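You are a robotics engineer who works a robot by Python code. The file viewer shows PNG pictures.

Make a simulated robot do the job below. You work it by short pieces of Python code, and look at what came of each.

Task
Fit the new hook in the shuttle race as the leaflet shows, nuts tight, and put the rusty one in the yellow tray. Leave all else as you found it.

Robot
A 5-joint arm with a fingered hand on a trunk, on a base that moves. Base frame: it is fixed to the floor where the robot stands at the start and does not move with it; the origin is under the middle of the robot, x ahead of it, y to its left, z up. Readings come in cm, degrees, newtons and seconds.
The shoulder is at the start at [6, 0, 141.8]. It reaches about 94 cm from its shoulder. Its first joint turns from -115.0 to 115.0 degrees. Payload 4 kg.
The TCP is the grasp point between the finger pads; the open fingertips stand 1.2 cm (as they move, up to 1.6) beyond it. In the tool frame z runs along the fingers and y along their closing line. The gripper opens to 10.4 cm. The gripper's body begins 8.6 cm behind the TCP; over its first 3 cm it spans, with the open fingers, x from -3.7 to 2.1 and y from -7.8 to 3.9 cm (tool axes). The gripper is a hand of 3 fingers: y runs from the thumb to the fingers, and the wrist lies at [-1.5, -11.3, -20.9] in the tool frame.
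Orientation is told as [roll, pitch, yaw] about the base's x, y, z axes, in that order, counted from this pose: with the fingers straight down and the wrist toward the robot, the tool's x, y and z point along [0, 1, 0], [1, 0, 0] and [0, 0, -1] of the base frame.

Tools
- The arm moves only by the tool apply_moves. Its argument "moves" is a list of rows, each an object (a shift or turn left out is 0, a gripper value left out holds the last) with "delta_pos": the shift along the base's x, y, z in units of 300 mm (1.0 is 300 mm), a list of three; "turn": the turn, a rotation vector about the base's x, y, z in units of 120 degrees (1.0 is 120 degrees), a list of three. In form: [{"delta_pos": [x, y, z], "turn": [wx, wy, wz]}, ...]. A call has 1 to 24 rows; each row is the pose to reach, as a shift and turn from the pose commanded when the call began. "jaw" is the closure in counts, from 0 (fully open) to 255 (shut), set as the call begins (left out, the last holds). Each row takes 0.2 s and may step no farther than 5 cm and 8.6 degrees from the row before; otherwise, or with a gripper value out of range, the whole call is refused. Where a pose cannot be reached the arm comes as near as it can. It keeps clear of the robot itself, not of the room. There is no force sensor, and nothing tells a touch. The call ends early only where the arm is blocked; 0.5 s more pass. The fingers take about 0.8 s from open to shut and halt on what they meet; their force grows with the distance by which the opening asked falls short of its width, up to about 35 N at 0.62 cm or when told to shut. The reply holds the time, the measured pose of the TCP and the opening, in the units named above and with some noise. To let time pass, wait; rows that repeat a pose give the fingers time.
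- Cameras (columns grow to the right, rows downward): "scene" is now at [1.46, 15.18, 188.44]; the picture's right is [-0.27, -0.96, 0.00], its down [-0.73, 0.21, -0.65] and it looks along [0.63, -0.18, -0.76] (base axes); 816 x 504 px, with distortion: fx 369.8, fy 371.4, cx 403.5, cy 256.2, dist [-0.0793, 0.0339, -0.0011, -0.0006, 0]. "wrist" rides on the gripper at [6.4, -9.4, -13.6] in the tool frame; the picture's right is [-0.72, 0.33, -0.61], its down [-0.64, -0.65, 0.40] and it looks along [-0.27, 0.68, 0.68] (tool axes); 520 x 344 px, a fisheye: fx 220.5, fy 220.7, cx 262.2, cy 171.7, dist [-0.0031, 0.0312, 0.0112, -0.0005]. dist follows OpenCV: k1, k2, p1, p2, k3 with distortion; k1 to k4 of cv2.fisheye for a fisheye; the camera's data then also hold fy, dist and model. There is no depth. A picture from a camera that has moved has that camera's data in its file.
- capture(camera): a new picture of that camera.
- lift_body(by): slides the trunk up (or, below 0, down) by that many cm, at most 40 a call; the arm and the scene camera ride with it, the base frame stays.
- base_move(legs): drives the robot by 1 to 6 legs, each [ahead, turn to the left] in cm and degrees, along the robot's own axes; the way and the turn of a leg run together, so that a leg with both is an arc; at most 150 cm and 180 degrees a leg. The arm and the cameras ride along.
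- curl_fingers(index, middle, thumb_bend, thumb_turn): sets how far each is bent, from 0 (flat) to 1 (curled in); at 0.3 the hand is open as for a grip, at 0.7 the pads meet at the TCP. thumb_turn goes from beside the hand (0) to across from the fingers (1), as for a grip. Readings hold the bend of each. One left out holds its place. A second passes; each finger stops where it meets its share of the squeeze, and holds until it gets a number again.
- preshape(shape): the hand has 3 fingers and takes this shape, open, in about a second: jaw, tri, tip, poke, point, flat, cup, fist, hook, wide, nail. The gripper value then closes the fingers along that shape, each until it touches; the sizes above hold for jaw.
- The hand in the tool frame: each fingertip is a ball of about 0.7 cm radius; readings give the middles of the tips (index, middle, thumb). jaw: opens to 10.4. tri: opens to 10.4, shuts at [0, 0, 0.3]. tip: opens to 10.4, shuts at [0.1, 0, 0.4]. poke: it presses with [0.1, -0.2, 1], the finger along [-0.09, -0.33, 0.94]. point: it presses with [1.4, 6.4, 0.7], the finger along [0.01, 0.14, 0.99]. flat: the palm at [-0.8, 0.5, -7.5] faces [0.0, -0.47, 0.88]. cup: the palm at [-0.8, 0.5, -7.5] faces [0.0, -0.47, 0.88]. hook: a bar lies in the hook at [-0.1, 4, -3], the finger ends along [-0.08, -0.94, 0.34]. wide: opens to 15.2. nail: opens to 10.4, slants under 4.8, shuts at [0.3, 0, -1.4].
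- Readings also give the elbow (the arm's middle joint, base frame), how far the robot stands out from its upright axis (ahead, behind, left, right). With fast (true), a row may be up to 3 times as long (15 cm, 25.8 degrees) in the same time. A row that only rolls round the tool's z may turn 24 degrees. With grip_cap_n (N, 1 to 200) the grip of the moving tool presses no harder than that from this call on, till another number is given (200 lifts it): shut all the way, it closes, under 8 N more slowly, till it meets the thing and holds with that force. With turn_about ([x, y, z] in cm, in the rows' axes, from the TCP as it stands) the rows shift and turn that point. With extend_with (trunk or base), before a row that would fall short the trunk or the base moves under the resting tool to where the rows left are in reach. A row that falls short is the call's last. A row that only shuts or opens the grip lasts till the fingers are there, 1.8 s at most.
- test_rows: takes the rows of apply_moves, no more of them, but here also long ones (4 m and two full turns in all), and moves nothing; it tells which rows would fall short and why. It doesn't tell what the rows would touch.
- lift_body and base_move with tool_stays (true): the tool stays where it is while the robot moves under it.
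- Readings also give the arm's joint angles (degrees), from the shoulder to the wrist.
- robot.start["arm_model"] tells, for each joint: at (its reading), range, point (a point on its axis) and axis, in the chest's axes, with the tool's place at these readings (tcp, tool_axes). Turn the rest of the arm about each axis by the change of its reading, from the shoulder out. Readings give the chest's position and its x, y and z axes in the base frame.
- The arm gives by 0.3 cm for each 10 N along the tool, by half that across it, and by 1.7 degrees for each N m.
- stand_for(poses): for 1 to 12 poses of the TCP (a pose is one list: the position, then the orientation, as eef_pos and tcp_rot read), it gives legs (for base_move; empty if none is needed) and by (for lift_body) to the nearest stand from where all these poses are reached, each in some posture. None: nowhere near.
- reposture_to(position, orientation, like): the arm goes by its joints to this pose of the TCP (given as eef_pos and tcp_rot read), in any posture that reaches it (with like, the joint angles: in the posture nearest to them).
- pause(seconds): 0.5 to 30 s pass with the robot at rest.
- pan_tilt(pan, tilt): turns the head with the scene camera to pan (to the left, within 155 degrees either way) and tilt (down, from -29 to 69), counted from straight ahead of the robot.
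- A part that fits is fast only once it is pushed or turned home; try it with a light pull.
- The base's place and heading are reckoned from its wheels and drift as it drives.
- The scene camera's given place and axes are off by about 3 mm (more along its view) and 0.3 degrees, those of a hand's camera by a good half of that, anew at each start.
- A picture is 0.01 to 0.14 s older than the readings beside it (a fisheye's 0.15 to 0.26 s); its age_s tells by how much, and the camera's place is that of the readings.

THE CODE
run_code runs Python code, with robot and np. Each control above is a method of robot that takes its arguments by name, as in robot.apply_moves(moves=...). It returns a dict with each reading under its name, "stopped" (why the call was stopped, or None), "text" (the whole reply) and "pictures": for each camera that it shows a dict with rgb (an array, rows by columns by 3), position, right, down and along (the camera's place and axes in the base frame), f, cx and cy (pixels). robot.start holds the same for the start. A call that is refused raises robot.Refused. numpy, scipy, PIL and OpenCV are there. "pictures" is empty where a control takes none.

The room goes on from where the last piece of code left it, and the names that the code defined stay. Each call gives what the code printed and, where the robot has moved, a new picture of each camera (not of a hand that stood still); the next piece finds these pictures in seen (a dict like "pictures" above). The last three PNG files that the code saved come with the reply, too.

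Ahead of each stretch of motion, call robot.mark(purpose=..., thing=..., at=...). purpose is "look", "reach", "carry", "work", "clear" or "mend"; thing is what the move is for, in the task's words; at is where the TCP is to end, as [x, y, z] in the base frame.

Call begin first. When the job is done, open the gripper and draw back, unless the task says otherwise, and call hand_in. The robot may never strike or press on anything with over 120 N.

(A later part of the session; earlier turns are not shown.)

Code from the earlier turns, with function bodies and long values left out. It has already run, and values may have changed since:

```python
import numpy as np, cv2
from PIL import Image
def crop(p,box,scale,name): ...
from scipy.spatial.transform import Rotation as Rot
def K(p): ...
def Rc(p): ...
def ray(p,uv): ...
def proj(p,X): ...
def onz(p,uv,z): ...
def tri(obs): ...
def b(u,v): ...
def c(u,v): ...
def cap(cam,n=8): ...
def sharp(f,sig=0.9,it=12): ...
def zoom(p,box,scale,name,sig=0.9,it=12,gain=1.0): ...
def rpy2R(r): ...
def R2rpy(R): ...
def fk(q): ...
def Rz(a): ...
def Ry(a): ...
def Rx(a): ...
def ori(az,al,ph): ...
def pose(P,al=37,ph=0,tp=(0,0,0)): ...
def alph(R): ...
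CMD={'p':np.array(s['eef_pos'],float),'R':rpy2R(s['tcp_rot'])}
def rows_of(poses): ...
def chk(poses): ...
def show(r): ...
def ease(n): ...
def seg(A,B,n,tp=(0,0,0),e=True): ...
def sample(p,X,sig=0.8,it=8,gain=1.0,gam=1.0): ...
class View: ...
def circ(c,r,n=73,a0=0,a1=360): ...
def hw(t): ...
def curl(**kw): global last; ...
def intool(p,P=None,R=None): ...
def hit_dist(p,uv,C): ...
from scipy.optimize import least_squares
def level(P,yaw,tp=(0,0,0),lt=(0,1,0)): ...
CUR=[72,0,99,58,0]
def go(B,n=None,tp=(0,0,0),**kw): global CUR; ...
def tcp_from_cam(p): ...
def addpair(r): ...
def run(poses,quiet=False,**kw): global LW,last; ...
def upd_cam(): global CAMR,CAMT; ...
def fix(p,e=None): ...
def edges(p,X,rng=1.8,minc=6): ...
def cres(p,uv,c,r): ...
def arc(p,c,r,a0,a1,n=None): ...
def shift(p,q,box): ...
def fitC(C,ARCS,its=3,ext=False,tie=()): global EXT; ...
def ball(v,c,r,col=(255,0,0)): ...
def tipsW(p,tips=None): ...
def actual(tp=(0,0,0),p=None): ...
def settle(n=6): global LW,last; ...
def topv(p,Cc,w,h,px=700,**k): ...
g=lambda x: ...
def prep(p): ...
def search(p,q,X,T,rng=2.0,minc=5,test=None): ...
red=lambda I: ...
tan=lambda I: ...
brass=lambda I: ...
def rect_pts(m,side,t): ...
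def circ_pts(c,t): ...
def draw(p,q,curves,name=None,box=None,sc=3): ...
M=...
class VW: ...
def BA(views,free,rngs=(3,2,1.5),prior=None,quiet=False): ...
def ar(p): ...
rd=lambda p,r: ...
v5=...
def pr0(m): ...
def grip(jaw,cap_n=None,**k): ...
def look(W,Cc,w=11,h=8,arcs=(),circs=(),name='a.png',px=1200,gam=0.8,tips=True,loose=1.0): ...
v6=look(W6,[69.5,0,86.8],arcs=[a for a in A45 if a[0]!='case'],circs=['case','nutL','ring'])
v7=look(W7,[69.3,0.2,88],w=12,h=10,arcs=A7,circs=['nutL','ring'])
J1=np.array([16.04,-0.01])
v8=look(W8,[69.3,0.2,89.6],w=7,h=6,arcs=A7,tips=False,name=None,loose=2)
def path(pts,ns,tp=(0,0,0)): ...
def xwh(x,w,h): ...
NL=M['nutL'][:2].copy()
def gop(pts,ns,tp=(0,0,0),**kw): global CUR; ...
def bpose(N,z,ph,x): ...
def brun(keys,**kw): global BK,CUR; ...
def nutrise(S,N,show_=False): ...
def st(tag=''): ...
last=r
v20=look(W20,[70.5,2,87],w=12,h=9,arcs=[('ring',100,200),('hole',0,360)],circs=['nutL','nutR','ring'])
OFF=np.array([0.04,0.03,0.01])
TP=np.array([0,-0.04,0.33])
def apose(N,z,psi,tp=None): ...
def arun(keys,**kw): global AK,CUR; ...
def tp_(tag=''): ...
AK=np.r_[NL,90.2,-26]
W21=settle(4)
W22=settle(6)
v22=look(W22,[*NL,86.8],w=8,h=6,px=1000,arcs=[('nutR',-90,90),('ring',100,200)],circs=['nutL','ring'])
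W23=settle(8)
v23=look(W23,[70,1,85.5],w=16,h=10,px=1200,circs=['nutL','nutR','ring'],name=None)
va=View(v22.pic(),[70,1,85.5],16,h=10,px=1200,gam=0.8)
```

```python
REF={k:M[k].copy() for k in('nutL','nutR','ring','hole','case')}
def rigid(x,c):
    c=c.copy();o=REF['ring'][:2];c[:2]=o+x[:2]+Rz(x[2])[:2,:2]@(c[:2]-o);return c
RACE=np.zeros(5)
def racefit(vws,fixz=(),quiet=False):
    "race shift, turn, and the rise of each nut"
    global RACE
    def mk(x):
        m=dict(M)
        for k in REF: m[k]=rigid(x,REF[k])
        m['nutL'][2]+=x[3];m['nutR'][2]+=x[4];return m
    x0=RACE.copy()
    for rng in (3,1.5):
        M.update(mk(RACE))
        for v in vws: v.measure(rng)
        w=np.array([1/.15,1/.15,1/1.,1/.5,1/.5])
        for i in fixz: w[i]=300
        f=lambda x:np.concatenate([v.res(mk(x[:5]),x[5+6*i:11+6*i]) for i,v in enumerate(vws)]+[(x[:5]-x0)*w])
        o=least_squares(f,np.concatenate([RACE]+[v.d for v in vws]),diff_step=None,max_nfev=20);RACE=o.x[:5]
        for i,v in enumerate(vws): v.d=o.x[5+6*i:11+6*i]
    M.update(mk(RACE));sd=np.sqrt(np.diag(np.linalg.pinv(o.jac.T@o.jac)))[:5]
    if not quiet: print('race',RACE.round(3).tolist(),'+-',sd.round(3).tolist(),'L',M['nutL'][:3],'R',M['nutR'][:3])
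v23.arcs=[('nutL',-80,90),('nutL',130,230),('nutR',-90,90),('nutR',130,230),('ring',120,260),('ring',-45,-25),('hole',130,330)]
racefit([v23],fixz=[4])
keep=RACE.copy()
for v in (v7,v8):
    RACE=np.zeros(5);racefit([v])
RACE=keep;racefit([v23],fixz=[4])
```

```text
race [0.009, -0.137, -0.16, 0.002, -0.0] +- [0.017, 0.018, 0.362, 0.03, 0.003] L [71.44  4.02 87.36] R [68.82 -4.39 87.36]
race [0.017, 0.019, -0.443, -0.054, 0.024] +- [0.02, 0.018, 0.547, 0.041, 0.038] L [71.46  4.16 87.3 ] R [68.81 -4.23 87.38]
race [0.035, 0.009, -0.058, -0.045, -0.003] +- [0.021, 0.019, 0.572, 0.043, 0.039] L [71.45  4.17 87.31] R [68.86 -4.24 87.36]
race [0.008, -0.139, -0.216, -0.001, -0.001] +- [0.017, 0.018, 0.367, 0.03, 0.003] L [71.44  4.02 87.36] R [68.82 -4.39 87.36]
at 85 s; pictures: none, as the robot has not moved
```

```python
def hold_rows(): return [(CMD['p'],CMD['R'])]
def arun(keys,first=False,**kw):
    "keys: (N,z,psi,rows); first: begin with a row that only works the grip"
    global AK,CUR
    ps=hold_rows() if first else []
    for N,z,psi,n in keys:
        B=np.r_[N,z,psi]
        for t in (ease(n) if n<6 else np.interp(np.arange(1,n+1),[0,1,n-1,n],[0,.6,n-1.4,n-.8])/(n-.8)):
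            k=AK+(B-AK)*t;P,o=apose(k[:2],k[2],k[3]);ps.append(pose(P,*o,TP))
        AK=B
    c=chk(ps)
    if c[1][1]>8.55: kw['fast']=True
    r=run(ps,**kw);CUR=[*P,*o]
    if r['stopped']: raise RuntimeError(r['stopped'])
    return r
OFF=np.array([0.03,0.0,0.0]);NL=M['nutL'][:2].copy()
AL=[('nutL',-80,90),('nutL',130,230),('nutR',-90,90),('nutR',130,230),('ring',120,260),('ring',-45,-25),('hole',130,330)]
z=87.1
for i in range(3):
    arun([(NL,z,-31,7)],first=i>0,jaw=170,quiet=True)
    arun([(NL,z+0.03,30,12)],first=True,jaw=255,grip_cap_n=25,quiet=True);tp_(i);z+=0.02
r=grip(170,quiet=True)
W24=settle(8)
v24=look(W24,[70,1,85.5],w=16,h=10,px=1200,circs=['nutL','nutR','ring'])
v24.arcs=AL;racefit([v24],fixz=[4])
```

```text
0 open 1.31 [[0.04, 1.3, 0.4], [0.2, -1.86, 0.32]] pos err [0.01 0.08 0.13] rot err [-0.05  0.21  0.04]
1 open 1.58 [[0.15, 1.36, 0.36], [0.16, -1.76, 0.33]] pos err [0.07 0.03 0.15] rot err [ 0.15 -0.26 -0.16]
2 open 1.52 [[0.01, 1.25, 0.4], [0.17, -1.96, 0.28]] pos err [0.09 0.07 0.03] rot err [0.01 0.13 0.04]
tool [71.3   4.14 87.42] [-24.54   0.02  34.14] d [ 0.03 -0.06 -0.03 -0.02 -0.01  0.01] off cmd [-0.07 -0.01 -0.05] rms 0.2
race [-0.026, -0.139, -0.021, 0.04, -0.001] +- [0.017, 0.018, 0.385, 0.031, 0.003] L [71.39  4.02 87.4 ] R [68.8  -4.39 87.36]
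at 106 s; pictures: scene, wrist, a.png
```

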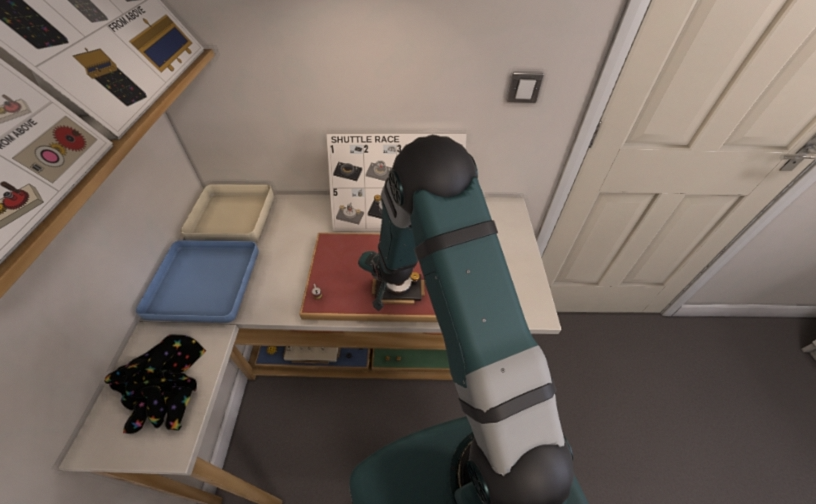

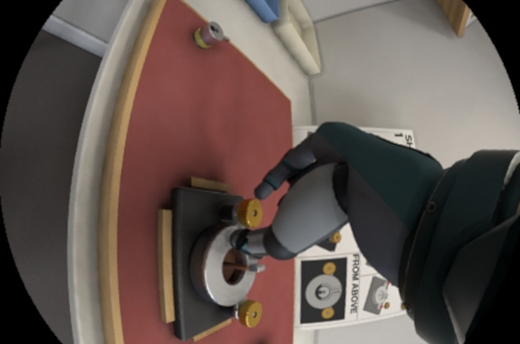

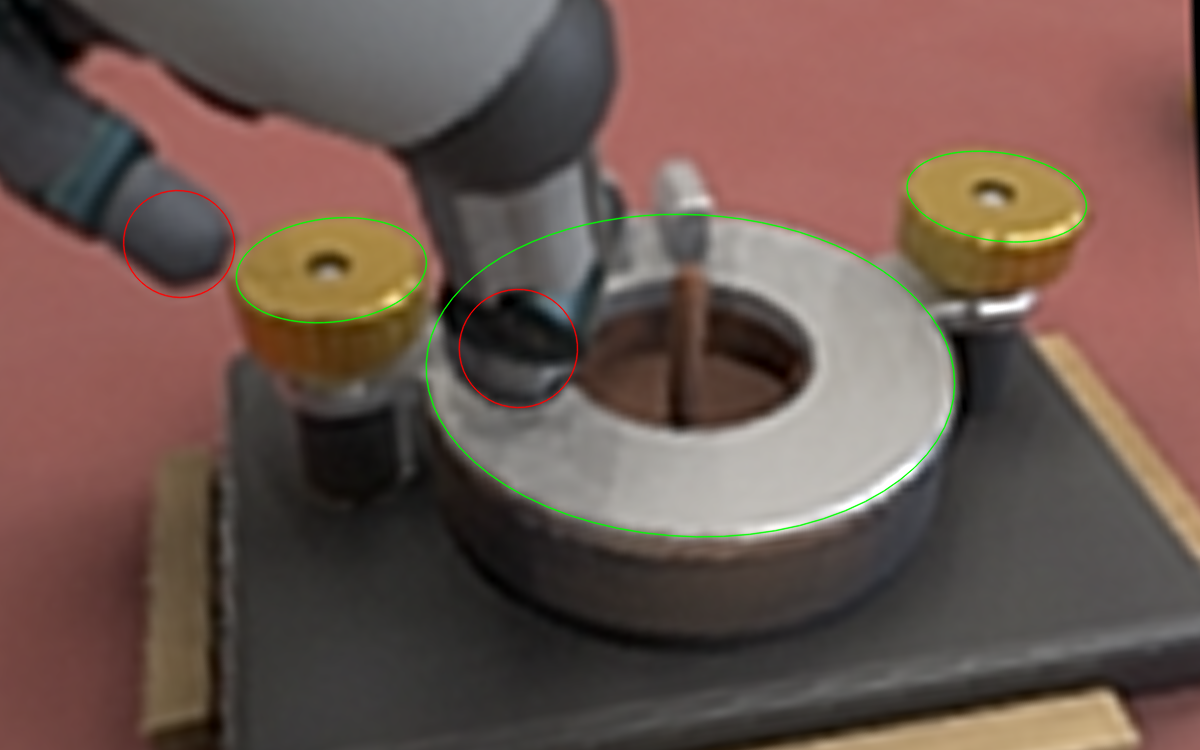

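```python
def closeup(vw,Cc,w=4,h=4.4,px=400,circs=(),it=10):
    v=View(vw.pic(),Cc,w,h=h,px=px,gam=0.75,it=it)
    for c in circs: v.line(c)
    return v.im
ims=[]
for vw,dx in [(v5,[0,0]),(v6,[0,0]),(v23,[0.02,-.14]),(v24,[-.02,-.14])]:
    c=np.r_[REF['nutL'][:2]+dx,87.36]
    a=closeup(vw,c-[0,0,1.0],px=380,circs=[circ(c,0.3)]);c=np.r_[REF['nutR'][:2]+dx,87.36];b_=closeup(vw,c-[0,0,1.0],px=380,circs=[circ(c,0.3)])
    ims.append(np.vstack([a,b_]))
Image.fromarray(np.hstack(ims)).save('a.png')
```

```text
at 106 s; pictures: a.png
```

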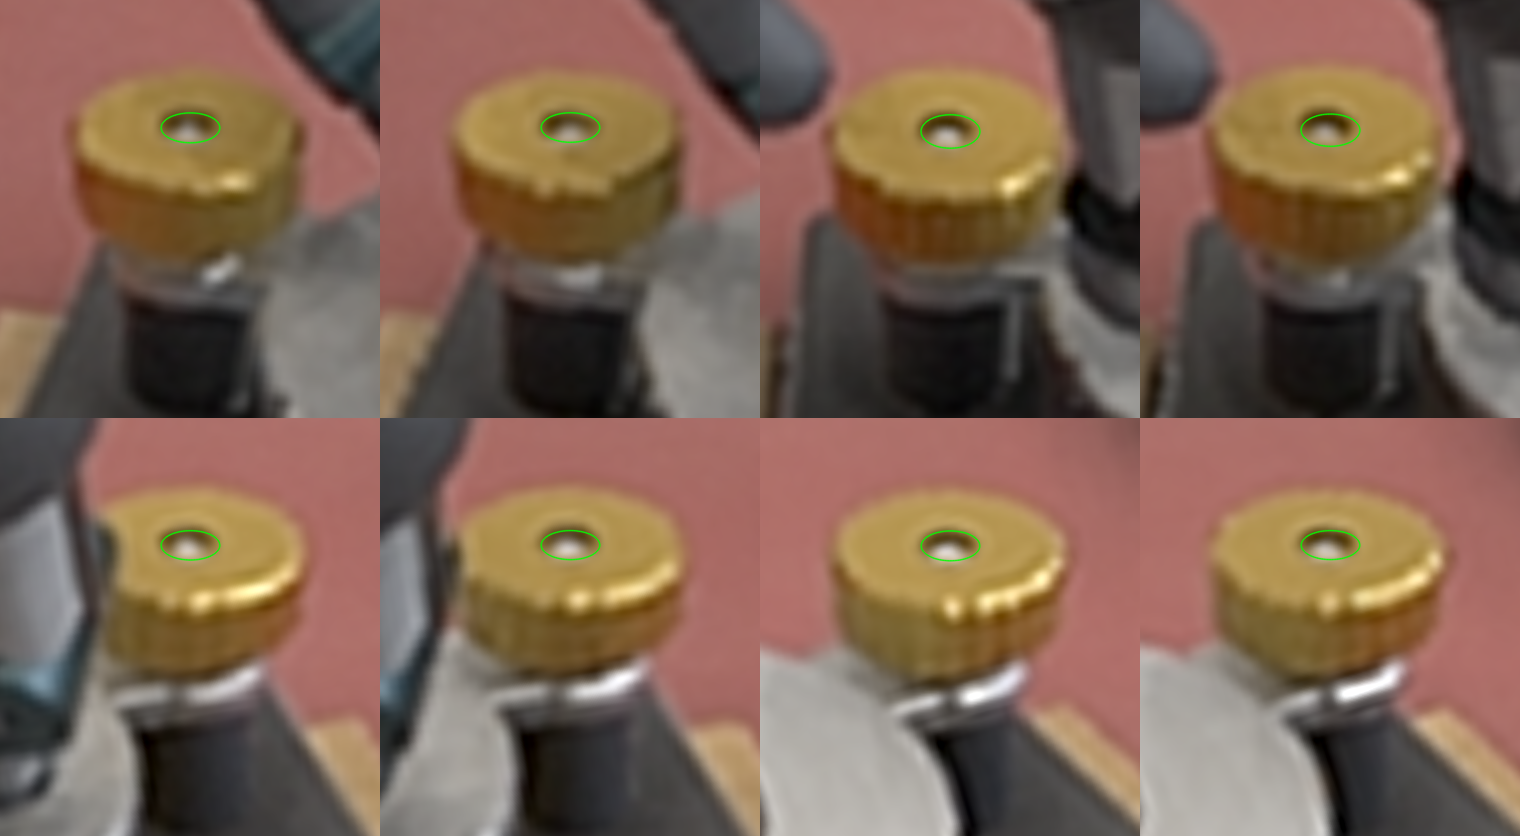

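```python
robot.mark(purpose='work',thing='left nut',at=[*NL,87.1])
NL=M['nutL'][:2].copy()
arun([(NL,87.15,0,5)],quiet=True)
TI=np.array([0.0,4.85,0.42])
r=gop([[*(np.r_[NL+[2.4,0],87.1]-OFF),37,0]],[5],tp=TI,jaw=50)
W25=settle(6);print(last['fingertips'],last['opening'])
v25=look(W25,[70.5,3,86.5],w=12,h=9,px=1000,circs=['nutL','nutR','ring'])
v25.arcs=[('nutL',-70,230),('hole',0,360),('ring',100,200)];keep=RACE.copy();racefit([v25],fixz=[4])
```

```text
t 108.7 stopped None pos [68.86, 3.85, 87.34] rot [-0.1, -0.3, 2.6] open 8.48 tips [[-0.05, 4.85, 0.37], [-0.96, -0.32, -4.7], [-0.04, -5.0, 0.34]] bend [0.38, 0.93, 0.37, 0.98] q [-2.4, 45.7, 0.0, 116.1, 0.0, -19.1, -0.2]
  cmd [68.91  3.81 87.52] [0.  0.  2.5] err [-0.05  0.04 -0.18] [-0.09 -0.3   0.1 ]
  by camera [68.86  3.79 87.34] err [-0.05 -0.02 -0.18] [-0.13 -0.28  0.07]
[[-0.05, 4.85, 0.37], [-0.96, -0.32, -4.7], [-0.04, -5.0, 0.34]] 8.48
tool [68.96  3.76 87.44] [-0.13 -0.3   2.6 ] d [ 0.1  -0.04  0.11 -0.01 -0.02  0.01] off cmd [ 0.05 -0.05 -0.08] rms 0.12
race [0.013, -0.123, 0.043, -0.012, -0.001] +- [0.029, 0.024, 0.897, 0.076, 0.003] L [71.43  4.04 87.35] R [68.84 -4.38 87.36]
at 109 s; pictures: scene, wrist, a.png
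```

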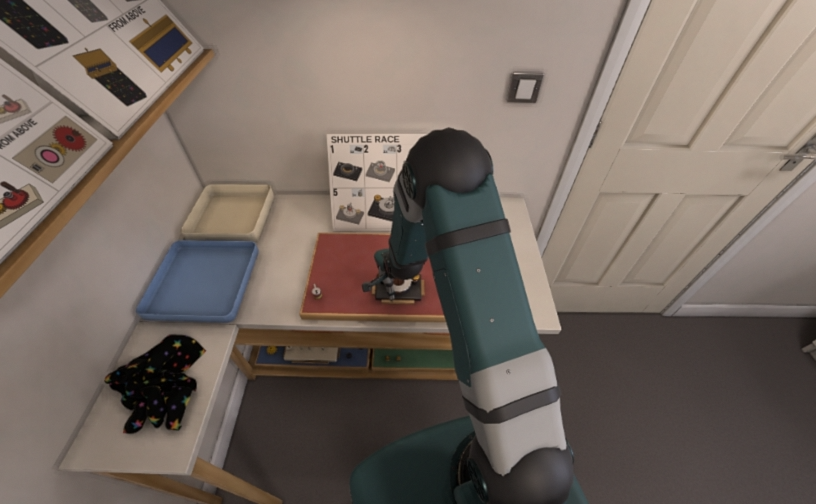

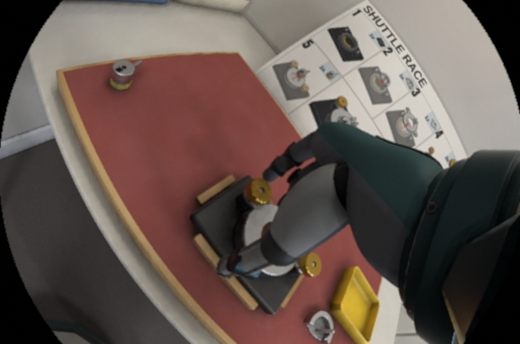

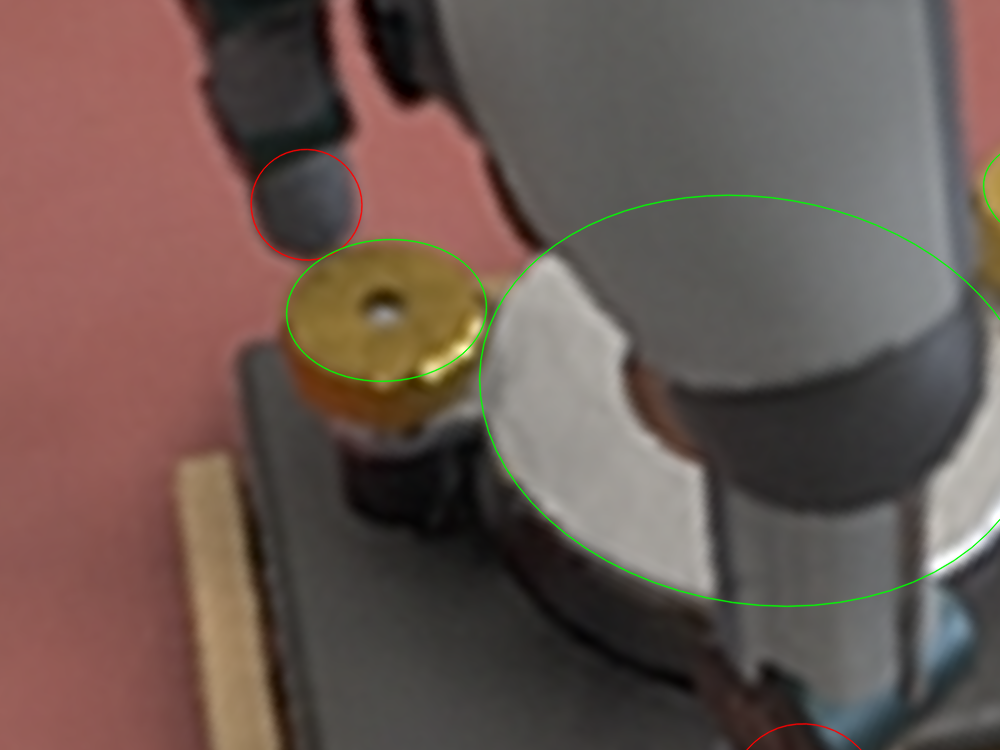

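```python
RACE=keep
def spin(N,z0,z1,a0,a1,n,r=1.72,enter=True,leave=True,**kw):
    "index tip round the nut from angle a0 to a1 (0 = behind it)"
    global CUR
    ks=[]
    if enter: ks.append((a0,r+0.12,z0))
    for t in np.arange(1,n+1)/n: ks.append((a0+(a1-a0)*t,r,z0+(z1-z0)*t))
    if leave: ks.append((a1,2.4,z1))
    ps=[pose(np.r_[N+rr*np.array([np.cos(np.radians(a)),np.sin(np.radians(a))]),zz]-OFF,37,0,TI) for a,rr,zz in ks]
    r_=run(ps,**kw);CUR=[*CMD['p'],37,0]
    if r_['stopped']: raise RuntimeError(r_['stopped'])
    return r_
TI=np.array([-0.03,4.88,0.40]);OFF=np.array([0.04,-0.02,-0.03])
NC=np.array([71.41,4.06])
r=spin(NC,87.08,87.12,0,360,22)
W26=settle(8)
v26=look(W26,[70.5,3,86.5],w=12,h=9,px=1000,name=None)
v26.arcs=v25.arcs+[('nutR',-90,90)];racefit([v26],fixz=[4])
c=np.r_[M['nutL'][:2],87.36]
Image.fromarray(np.hstack([closeup(v,c-[0,0,1],px=600,circs=[circ(c,.3)]) for v in(v25,v26)])).save('a.png')
```

```text
t 114.3 stopped None pos [68.99, 3.9, 87.64] rot [0.0, 0.1, 2.5] open 8.54 tips [[0.02, 4.89, 0.34], [-0.96, -0.32, -4.7], [-0.04, -5.0, 0.34]] bend [0.37, 0.93, 0.37, 0.98] q [-2.5, 45.4, 0.0, 115.9, 0.0, -18.3, 0.1]
  cmd [68.89  3.89 87.55] [0.   0.   2.58] err [0.1  0.01 0.09] [-0.    0.1  -0.08]
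  by camera [68.93  3.72 87.6 ] err [ 0.04 -0.17  0.05] [-0.03 -0.01 -0.1 ]
tool [68.96  3.88 87.64] [ 0.02 -0.03  2.49] d [ 0.03  0.07  0.02  0.04 -0.01  0.01] off cmd [ 0.06 -0.01  0.09] rms 0.15
race [0.017, -0.147, -0.372, -0.058, -0.001] +- [0.029, 0.023, 0.461, 0.058, 0.003] L [71.46  4.   87.3 ] R [68.82 -4.4  87.36]
at 115 s; pictures: scene, wrist, a.png
```

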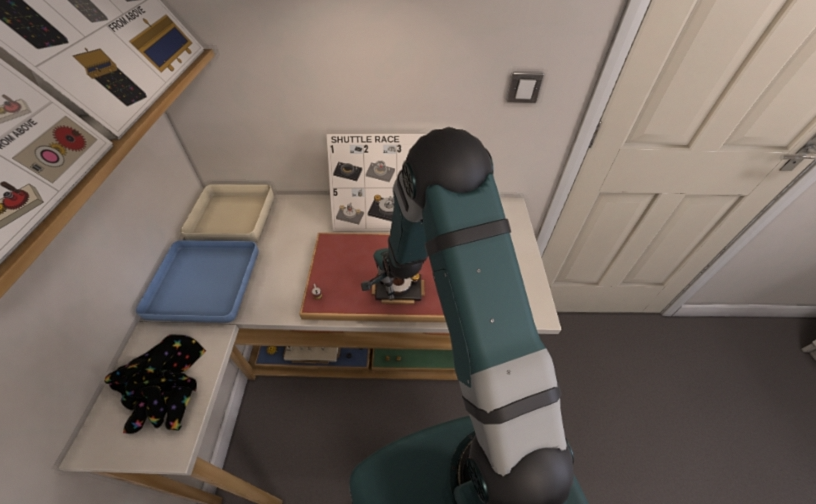

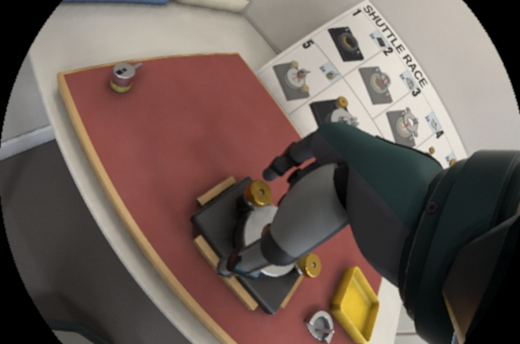

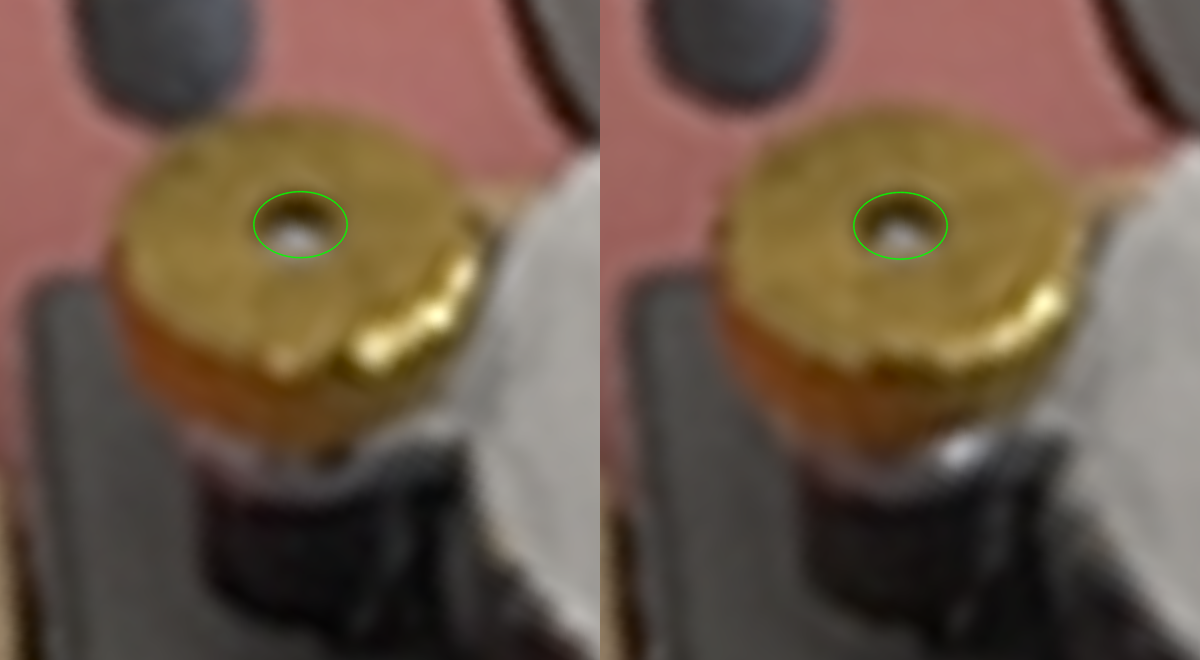

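```python
NL=M['nutL'][:2].copy();OFF=np.array([0.03,0.0,0.0])
P,o=apose(NL,87.1,-15)
r=gop([[*P,*o]],[5],tp=TP,jaw=120,quiet=True);AK=np.r_[NL,87.1,-15]
arun([(NL,87.15,28,9),(NL,87.55,28,3)],first=True,jaw=255,grip_cap_n=12,quiet=True);tp_()
W27=settle(8);tp_()
v27=look(W27,[70,1,85.5],w=16,h=10,px=1200,circs=['nutL','nutR','ring'])
```

```text
open 1.99 [[0.06, 1.5, 0.41], [0.1, -1.8, 0.3]] pos err [-0.03 -0.01 -0.16] rot err [ 0.01 -0.11  0.06]
 open 1.93 [[0.04, 1.53, 0.33], [0.1, -1.8, 0.3]] pos err [-0.03 -0.   -0.14] rot err [ 0.01 -0.11  0.06]
tool [71.36  4.08 87.67] [-22.7   -0.15  32.09] d [ 0.06 -0.   -0.06  0.02 -0.04 -0.04] off cmd [-0.03 -0.05 -0.19] rms 0.21
at 122 s; pictures: scene, wrist, a.png
```

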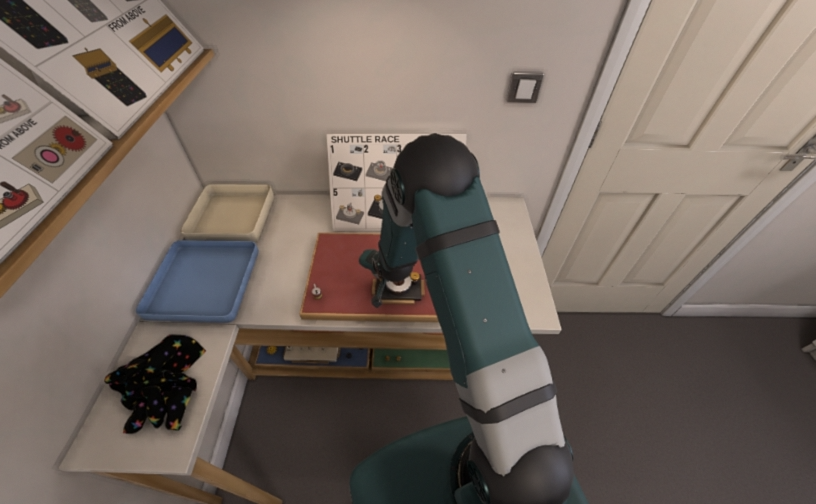

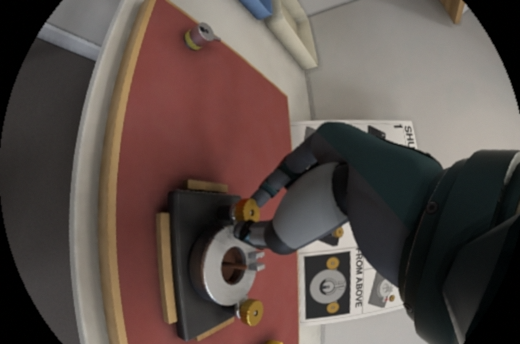

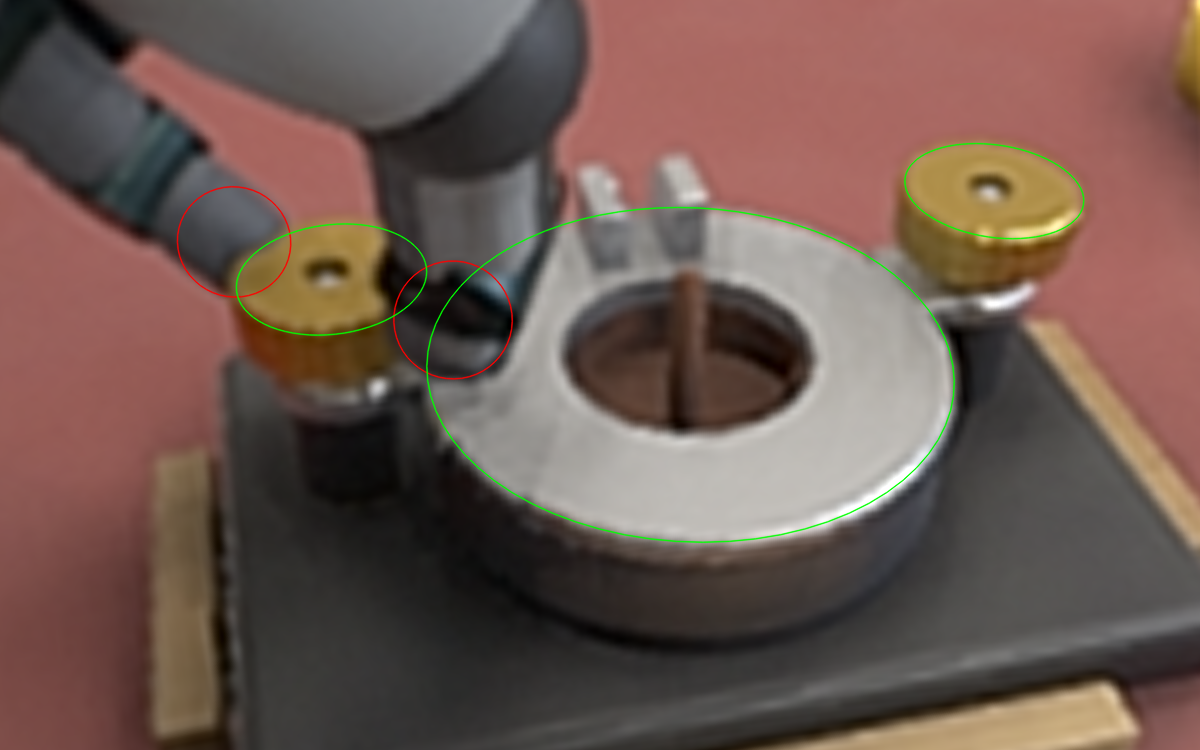

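```python
def strokes(N,z,n,dz,sgn=1,f=25,pa=-31,pb=30,opened=False,jo=170):
    a,b_=(pa,pb) if sgn>0 else (pb,pa)
    for i in range(n):
        arun([(N,z,a,7)],first=not(opened and i==0),jaw=jo,quiet=True)
        arun([(N,z+dz,b_,11)],first=True,jaw=255,grip_cap_n=f,quiet=True);tp_(i);z+=dz
    return z
arun([(NL,87.17,28,2)],quiet=True)
z=strokes(NL,87.14,6,0.02)
r=grip(170,quiet=True)
W28=settle(8)
v28=look(W28,[70,1,85.5],w=16,h=10,px=1200,name=None)
v28.arcs=AL;racefit([v28],fixz=[4])
c=np.r_[M['nutL'][:2],87.36]
Image.fromarray(np.hstack([closeup(v,c-[0,0,1],px=500,circs=[circ(c,.3)]) for v in(v23,v24,v28)])).save('a.png')
```

```text
0 open 1.43 [[0.01, 1.3, 0.43], [0.24, -1.84, 0.34]] pos err [0.05 0.17 0.14] rot err [-0.08  0.07  0.06]
1 open 1.48 [[-0.01, 1.28, 0.4], [0.1, -1.71, 0.23]] pos err [-0.01  0.09  0.01] rot err [ 0.04 -0.1   0.16]
2 open 1.43 [[0.08, 1.23, 0.41], [0.18, -1.88, 0.28]] pos err [0.09 0.04 0.17] rot err [-0.16  0.01  0.16]
3 open 1.53 [[-0.03, 1.33, 0.43], [0.03, -1.98, 0.19]] pos err [0.17 0.13 0.04] rot err [-0.16  0.01  0.26]
4 open 1.63 [[0.0, 1.24, 0.38], [0.19, -1.9, 0.28]] pos err [0.06 0.05 0.07] rot err [-0.1  -0.07  0.06]
5 open 1.54 [[-0.03, 1.27, 0.39], [0.18, -1.81, 0.13]] pos err [0.08 0.1  0.12] rot err [ 0.12 -0.04  0.06]
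tool [71.38  4.09 87.54] [-24.62  -0.13  34.15] d [-0.04  0.03 -0.01 -0.   -0.02 -0.01] off cmd [ 0.   -0.05 -0.02] rms 0.2
race [-0.027, -0.136, 0.089, 0.123, -0.002] +- [0.017, 0.018, 0.373, 0.03, 0.003] L [71.38  4.03 87.48] R [68.81 -4.39 87.36]
at 164 s; pictures: scene, wrist, a.png
```

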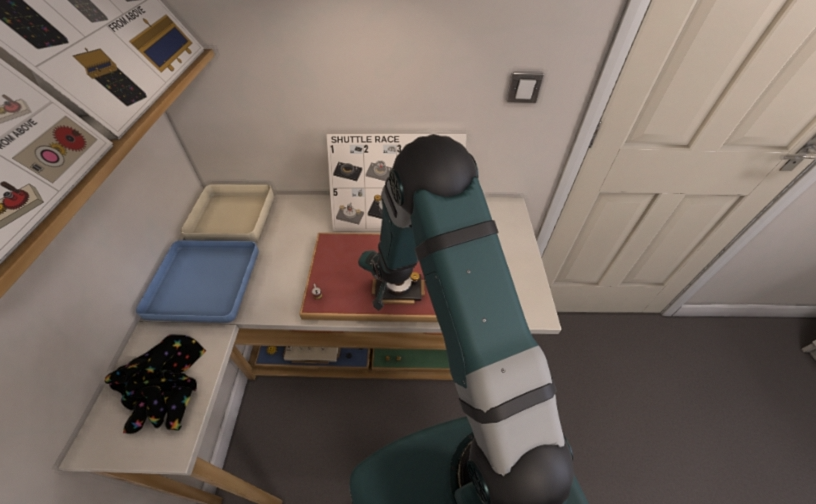

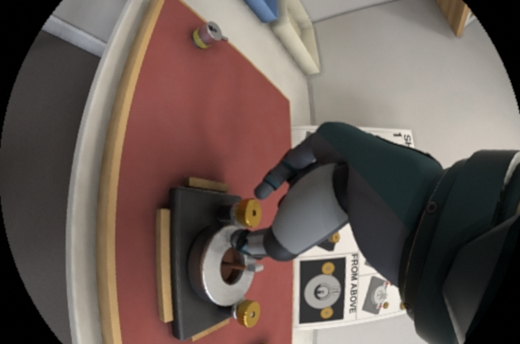

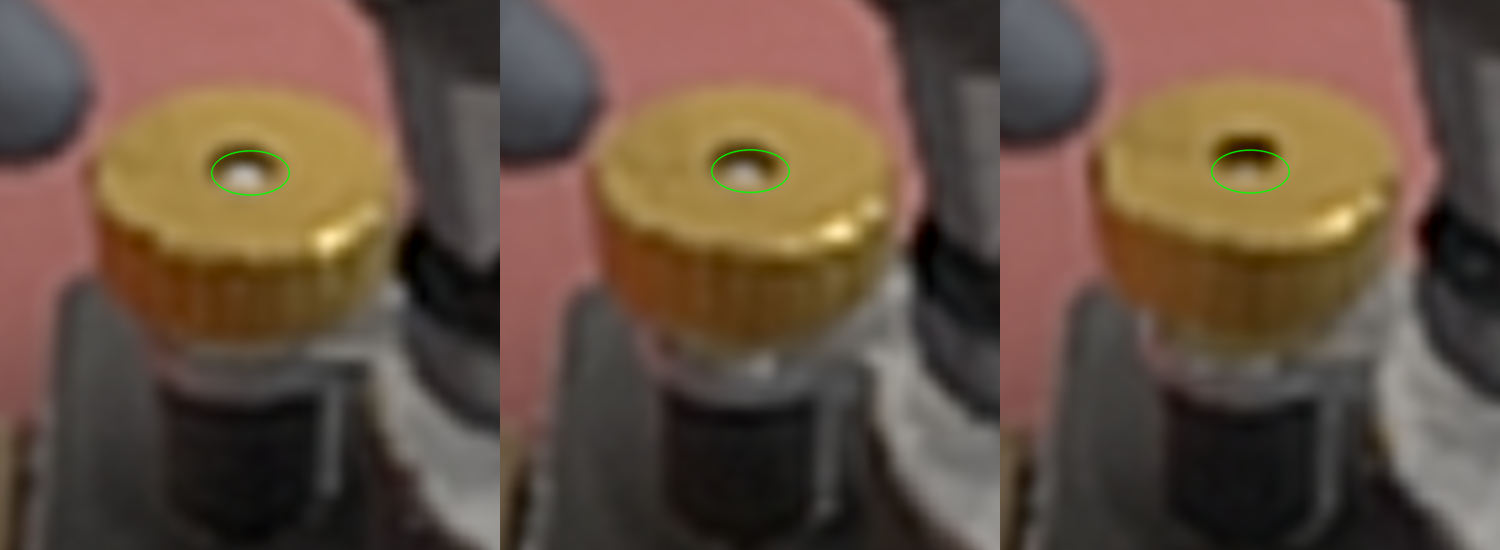

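```python
NL=M['nutL'][:2].copy();NC=NL+[0.01,0.04]
arun([(NL,87.25,0,5)],quiet=True)
r=gop([[*(np.r_[NL+[2.2,0],87.2]-OFF),37,0]],[4],tp=TI,jaw=50,quiet=True)
r=spin(NC,87.2,87.28,0,360,22,r=1.54)
W29=settle(8)
v29=look(W29,[70.5,3,86.5],w=12,h=9,px=1000,name=None)
v29.arcs=v26.arcs;racefit([v29],fixz=[4])
c=np.r_[M['nutL'][:2],87.36]
Image.fromarray(np.hstack([closeup(v,c-[0,0,1],px=600,circs=[circ(c,.3)]) for v in(v26,v29)])).save('a.png')
```

```text
t 172.2 stopped None pos [68.77, 3.9, 87.73] rot [0.0, 0.2, 2.7] open 8.14 tips [[-0.06, 4.79, 0.37], [-0.85, -0.44, -4.82], [0.03, -4.9, 0.25]] bend [0.38, 0.93, 0.39, 0.98] q [-2.5, 45.2, 0.0, 116.1, 0.0, -18.2, 0.0]
  cmd [68.88  3.88 87.68] [0.   0.   2.57] err [-0.11  0.02  0.05] [-0.01  0.2   0.13]
  by camera [68.75  3.88 87.72] err [-0.14 -0.    0.04] [-0.18  0.08  0.1 ]
tool [68.93  3.89 87.76] [-0.05  0.04  2.62] d [ 0.18 -0.    0.03  0.03 -0.03 -0.07] off cmd [0.05 0.01 0.08] rms 0.16
race [0.068, -0.128, -0.425, 0.095, -0.002] +- [0.027, 0.023, 0.443, 0.054, 0.003] L [71.51  4.02 87.45] R [68.86 -4.38 87.36]
at 173 s; pictures: scene, wrist, a.png
```

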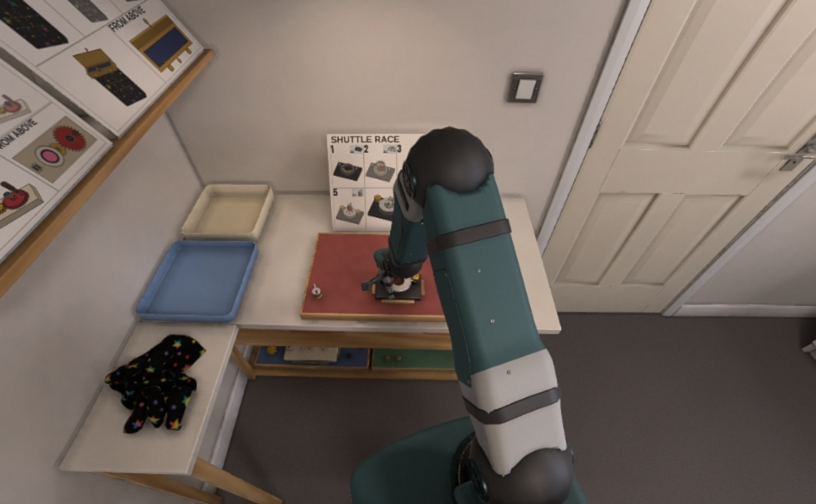

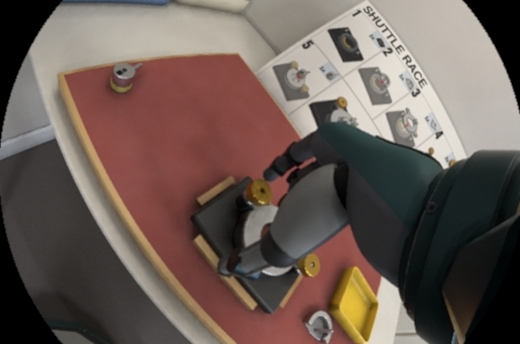

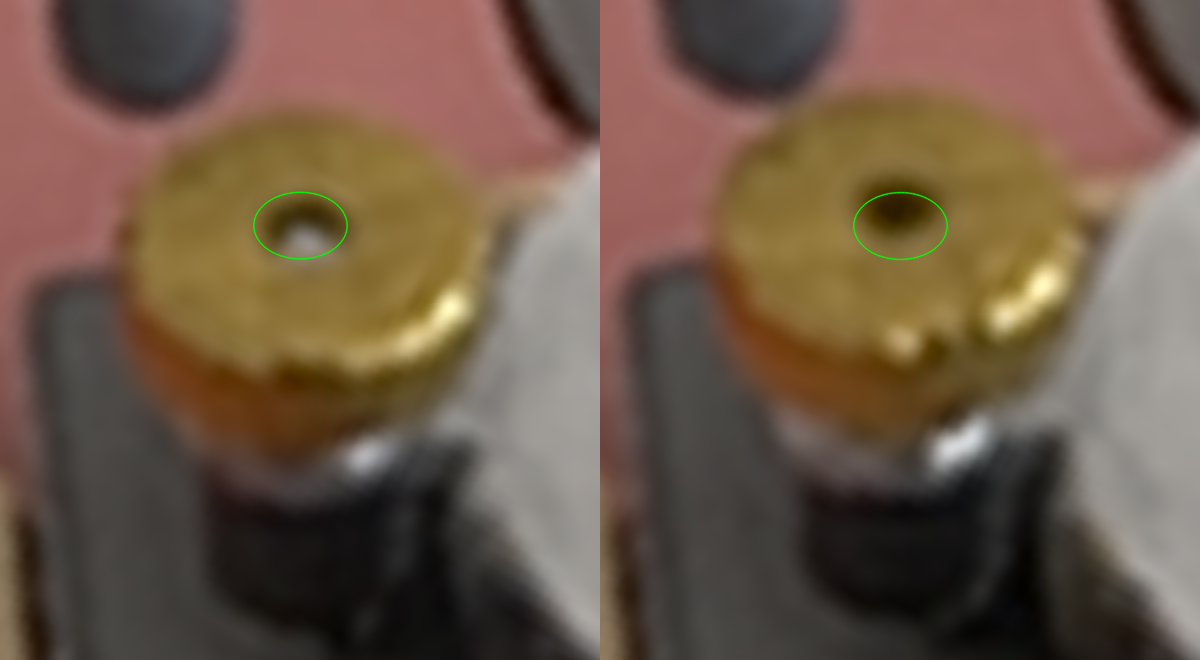

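```python
NC=M['nutL'][:2]+[-0.05,0.04]
r=spin(NC,87.25,87.32,0,376,23,r=1.52,leave=False,quiet=True)
r=spin(NC,87.32,87.4,376,720,22,r=1.52,enter=False,quiet=True)
W30=settle(8)
v30=look(W30,[70.5,3,86.5],w=12,h=9,px=1000,name=None)
v30.arcs=v26.arcs;racefit([v30],fixz=[4])
c=np.r_[M['nutL'][:2],87.36]
Image.fromarray(np.hstack([closeup(v,c-[0,0,.8],px=500,circs=[circ(c,.3)]) for v in(v26,v29,v30)])).save('a.png')
```

```text
tool [68.94  3.93 87.79] [-0.01  0.17  2.57] d [ 0.1   0.03  0.02  0.03 -0.02 -0.02] off cmd [-0.01  0.06 -0.01] rms 0.12
race [0.07, -0.113, -0.651, 0.154, -0.002] +- [0.028, 0.024, 0.432, 0.056, 0.003] L [71.53  4.03 87.51] R [68.85 -4.36 87.36]
at 183 s; pictures: scene, wrist, a.png
```

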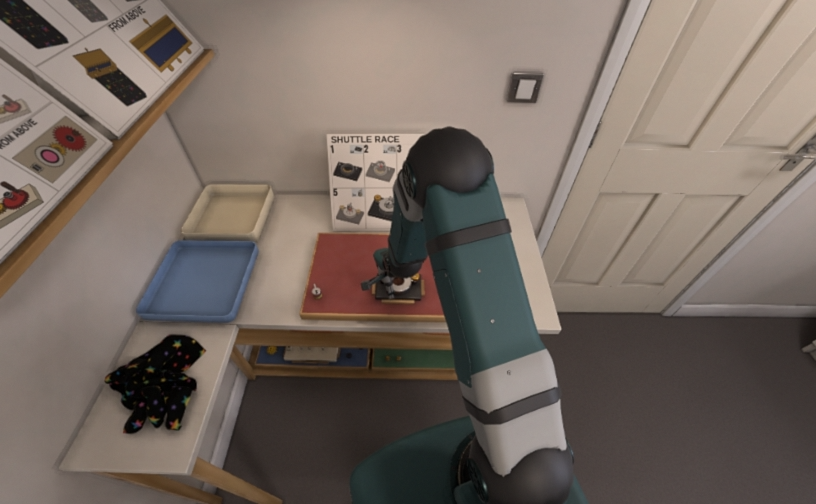

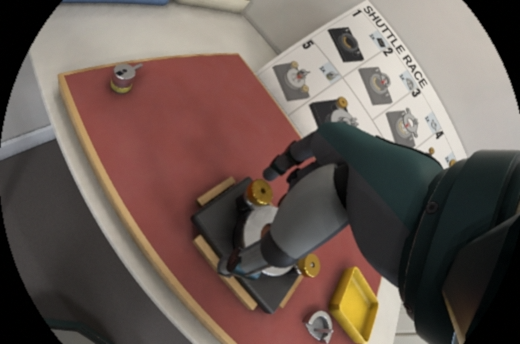

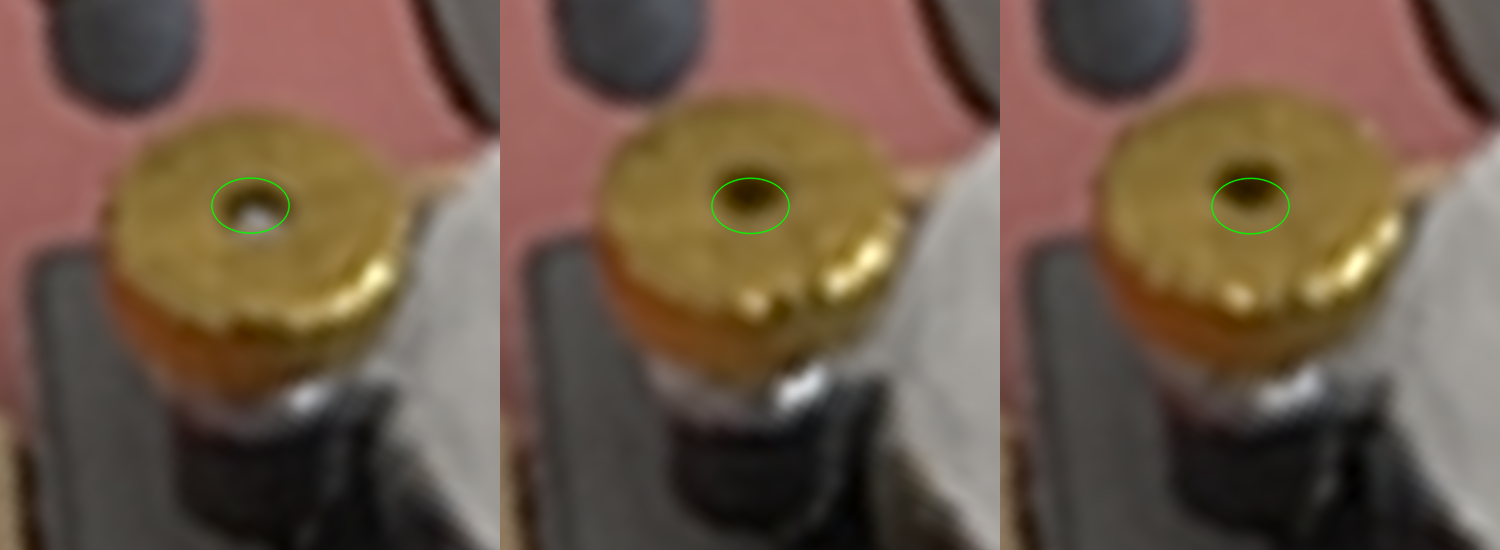

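```python
NL=M['nutL'][:2].copy()-[0.03,0];OFF=np.array([0.03,0.0,0.0])
P,o=apose(NL,87.25,-12)
r=gop([[*P,*o]],[5],tp=TP,jaw=120,quiet=True);AK=np.r_[NL,87.25,-12]
arun([(NL,87.3,10,5),(NL,87.75,12,3)],first=True,jaw=255,grip_cap_n=10,quiet=True);tp_()
W31=settle(8);tp_()
v31=look(W31,[70.5,2,86],w=12,h=9,px=1200,circs=['nutL','nutR','ring'])
```

```text
open 1.73 [[0.01, 1.4, 0.4], [-0.03, -1.93, 0.26]] pos err [-0.12 -0.03 -0.21] rot err [ 0.2  -0.05 -0.36]
 open 1.71 [[0.01, 1.4, 0.4], [-0.03, -1.93, 0.26]] pos err [-0.14 -0.03 -0.2 ] rot err [ 0.2  -0.05 -0.36]
tool [71.48  4.08 87.85] [-9.44 -0.13 15.9 ] d [ 0.1   0.05 -0.05  0.02 -0.02 -0.01] off cmd [-0.02 -0.01 -0.22] rms 0.13
at 189 s; pictures: scene, wrist, a.png
```

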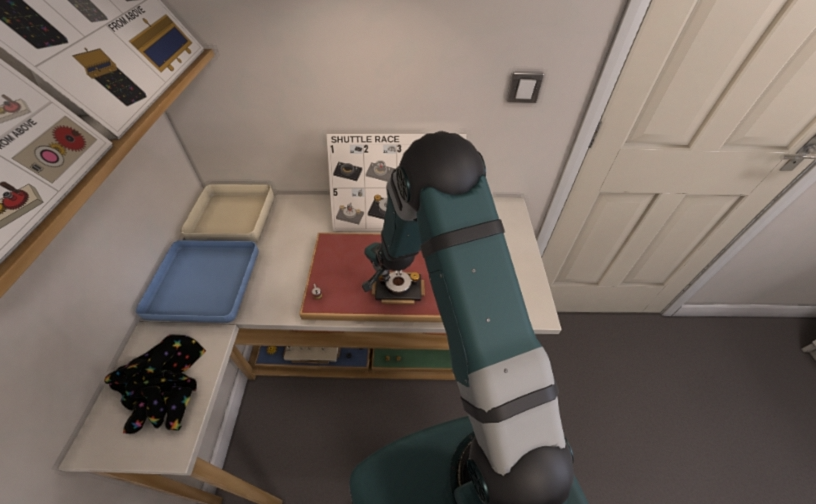

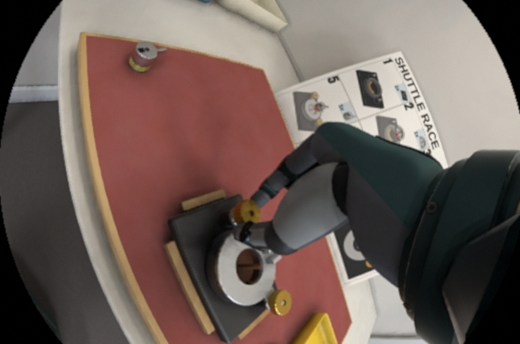

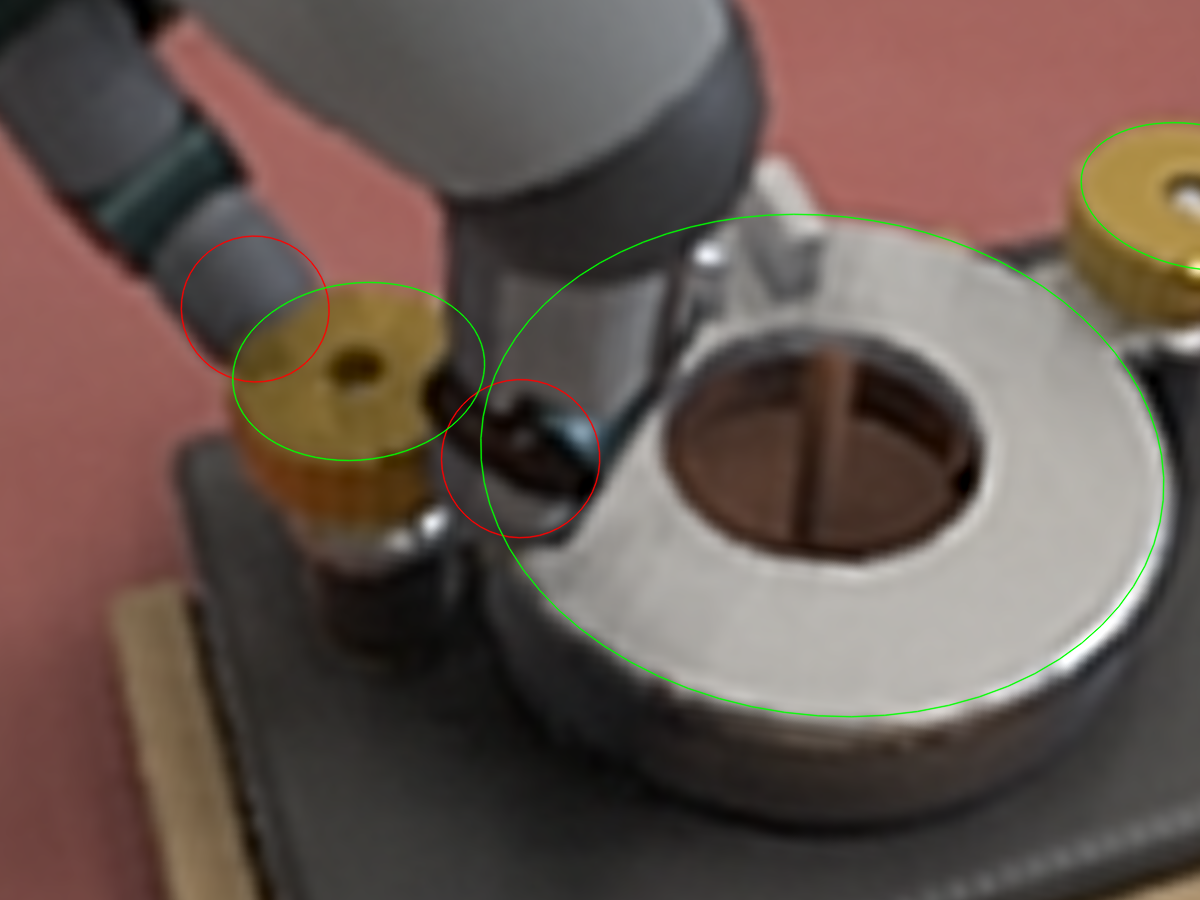

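```python
def hula(N,z0,z1,n,sgn=1,psi=25,S=4.15,r=1.47,th=42,start=True,end=True,yc=-0.08,**kw):
    "n rubs in turn with index and thumb pad; sgn=+1 anticlockwise"
    global AK,CUR
    ks=[]
    for i in range(n):
        sd=1 if (hula.k+i)%2==0 else -1
        arcp=[(-th-4,1.98)]+[(a,r) for a in np.linspace(-th+8,th,5)]+[(th+8,1.98)]
        for a,rr in arcp:
            a=np.radians(a*sgn);ks.append((sd*(rr*np.cos(a)-S/2),sd*rr*np.sin(a)))
    hula.k+=n
    if end: ks.append((0,0))
    P,o=apose(N,z0,psi);l=pose(P,*o,TP)[1][:,1][:2];l/=np.linalg.norm(l);lv=np.array([-l[1],l[0]])
    ps=[];tp=np.array([0,yc,0.36])
    for j,(u,v) in enumerate(ks):
        zz=z0+(z1-z0)*(j+1)/len(ks);P,o=apose(N+u*l+v*lv,zz,psi);ps.append(pose(P,*o,tp))
    r_=run(ps,quiet=True,**kw);AK=np.r_[N,z1,psi];CUR=[*P,*o]
    if r_['stopped']: raise RuntimeError(r_['stopped'])
hula.k=0
AL2=[('nutL',-80,90),('nutL',130,230),('nutR',-90,90),('nutR',130,230),('ring',120,260),('ring',-45,-25),('hole',130,330)]
arun([(NL,87.3,12,2)],quiet=True)
arun([(NL,87.25,25,3)],first=True,jaw=183,quiet=True)
W32=settle(6);tp_()
v32=look(W32,[70,1,85.5],name=None);v32.arcs=AL2;racefit([v32],fixz=[4])
```

```text
open 2.86 [[-0.03, 2.13, 0.47], [-0.04, -2.35, 0.26]] pos err [ 0.05 -0.13  0.02] rot err [-0.2   0.    0.04]
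tool [71.5   4.05 87.53] [-20.01   0.11  29.22] d [ 0.02  0.08  0.01  0.02 -0.01  0.01] off cmd [ 0.05 -0.09 -0.03] rms 0.18
race [-0.024, -0.076, 0.159, 0.261, -0.002] +- [0.016, 0.017, 0.364, 0.033, 0.003] L [71.38  4.09 87.62] R [68.82 -4.33 87.36]
at 192 s; pictures: scene, wrist
```

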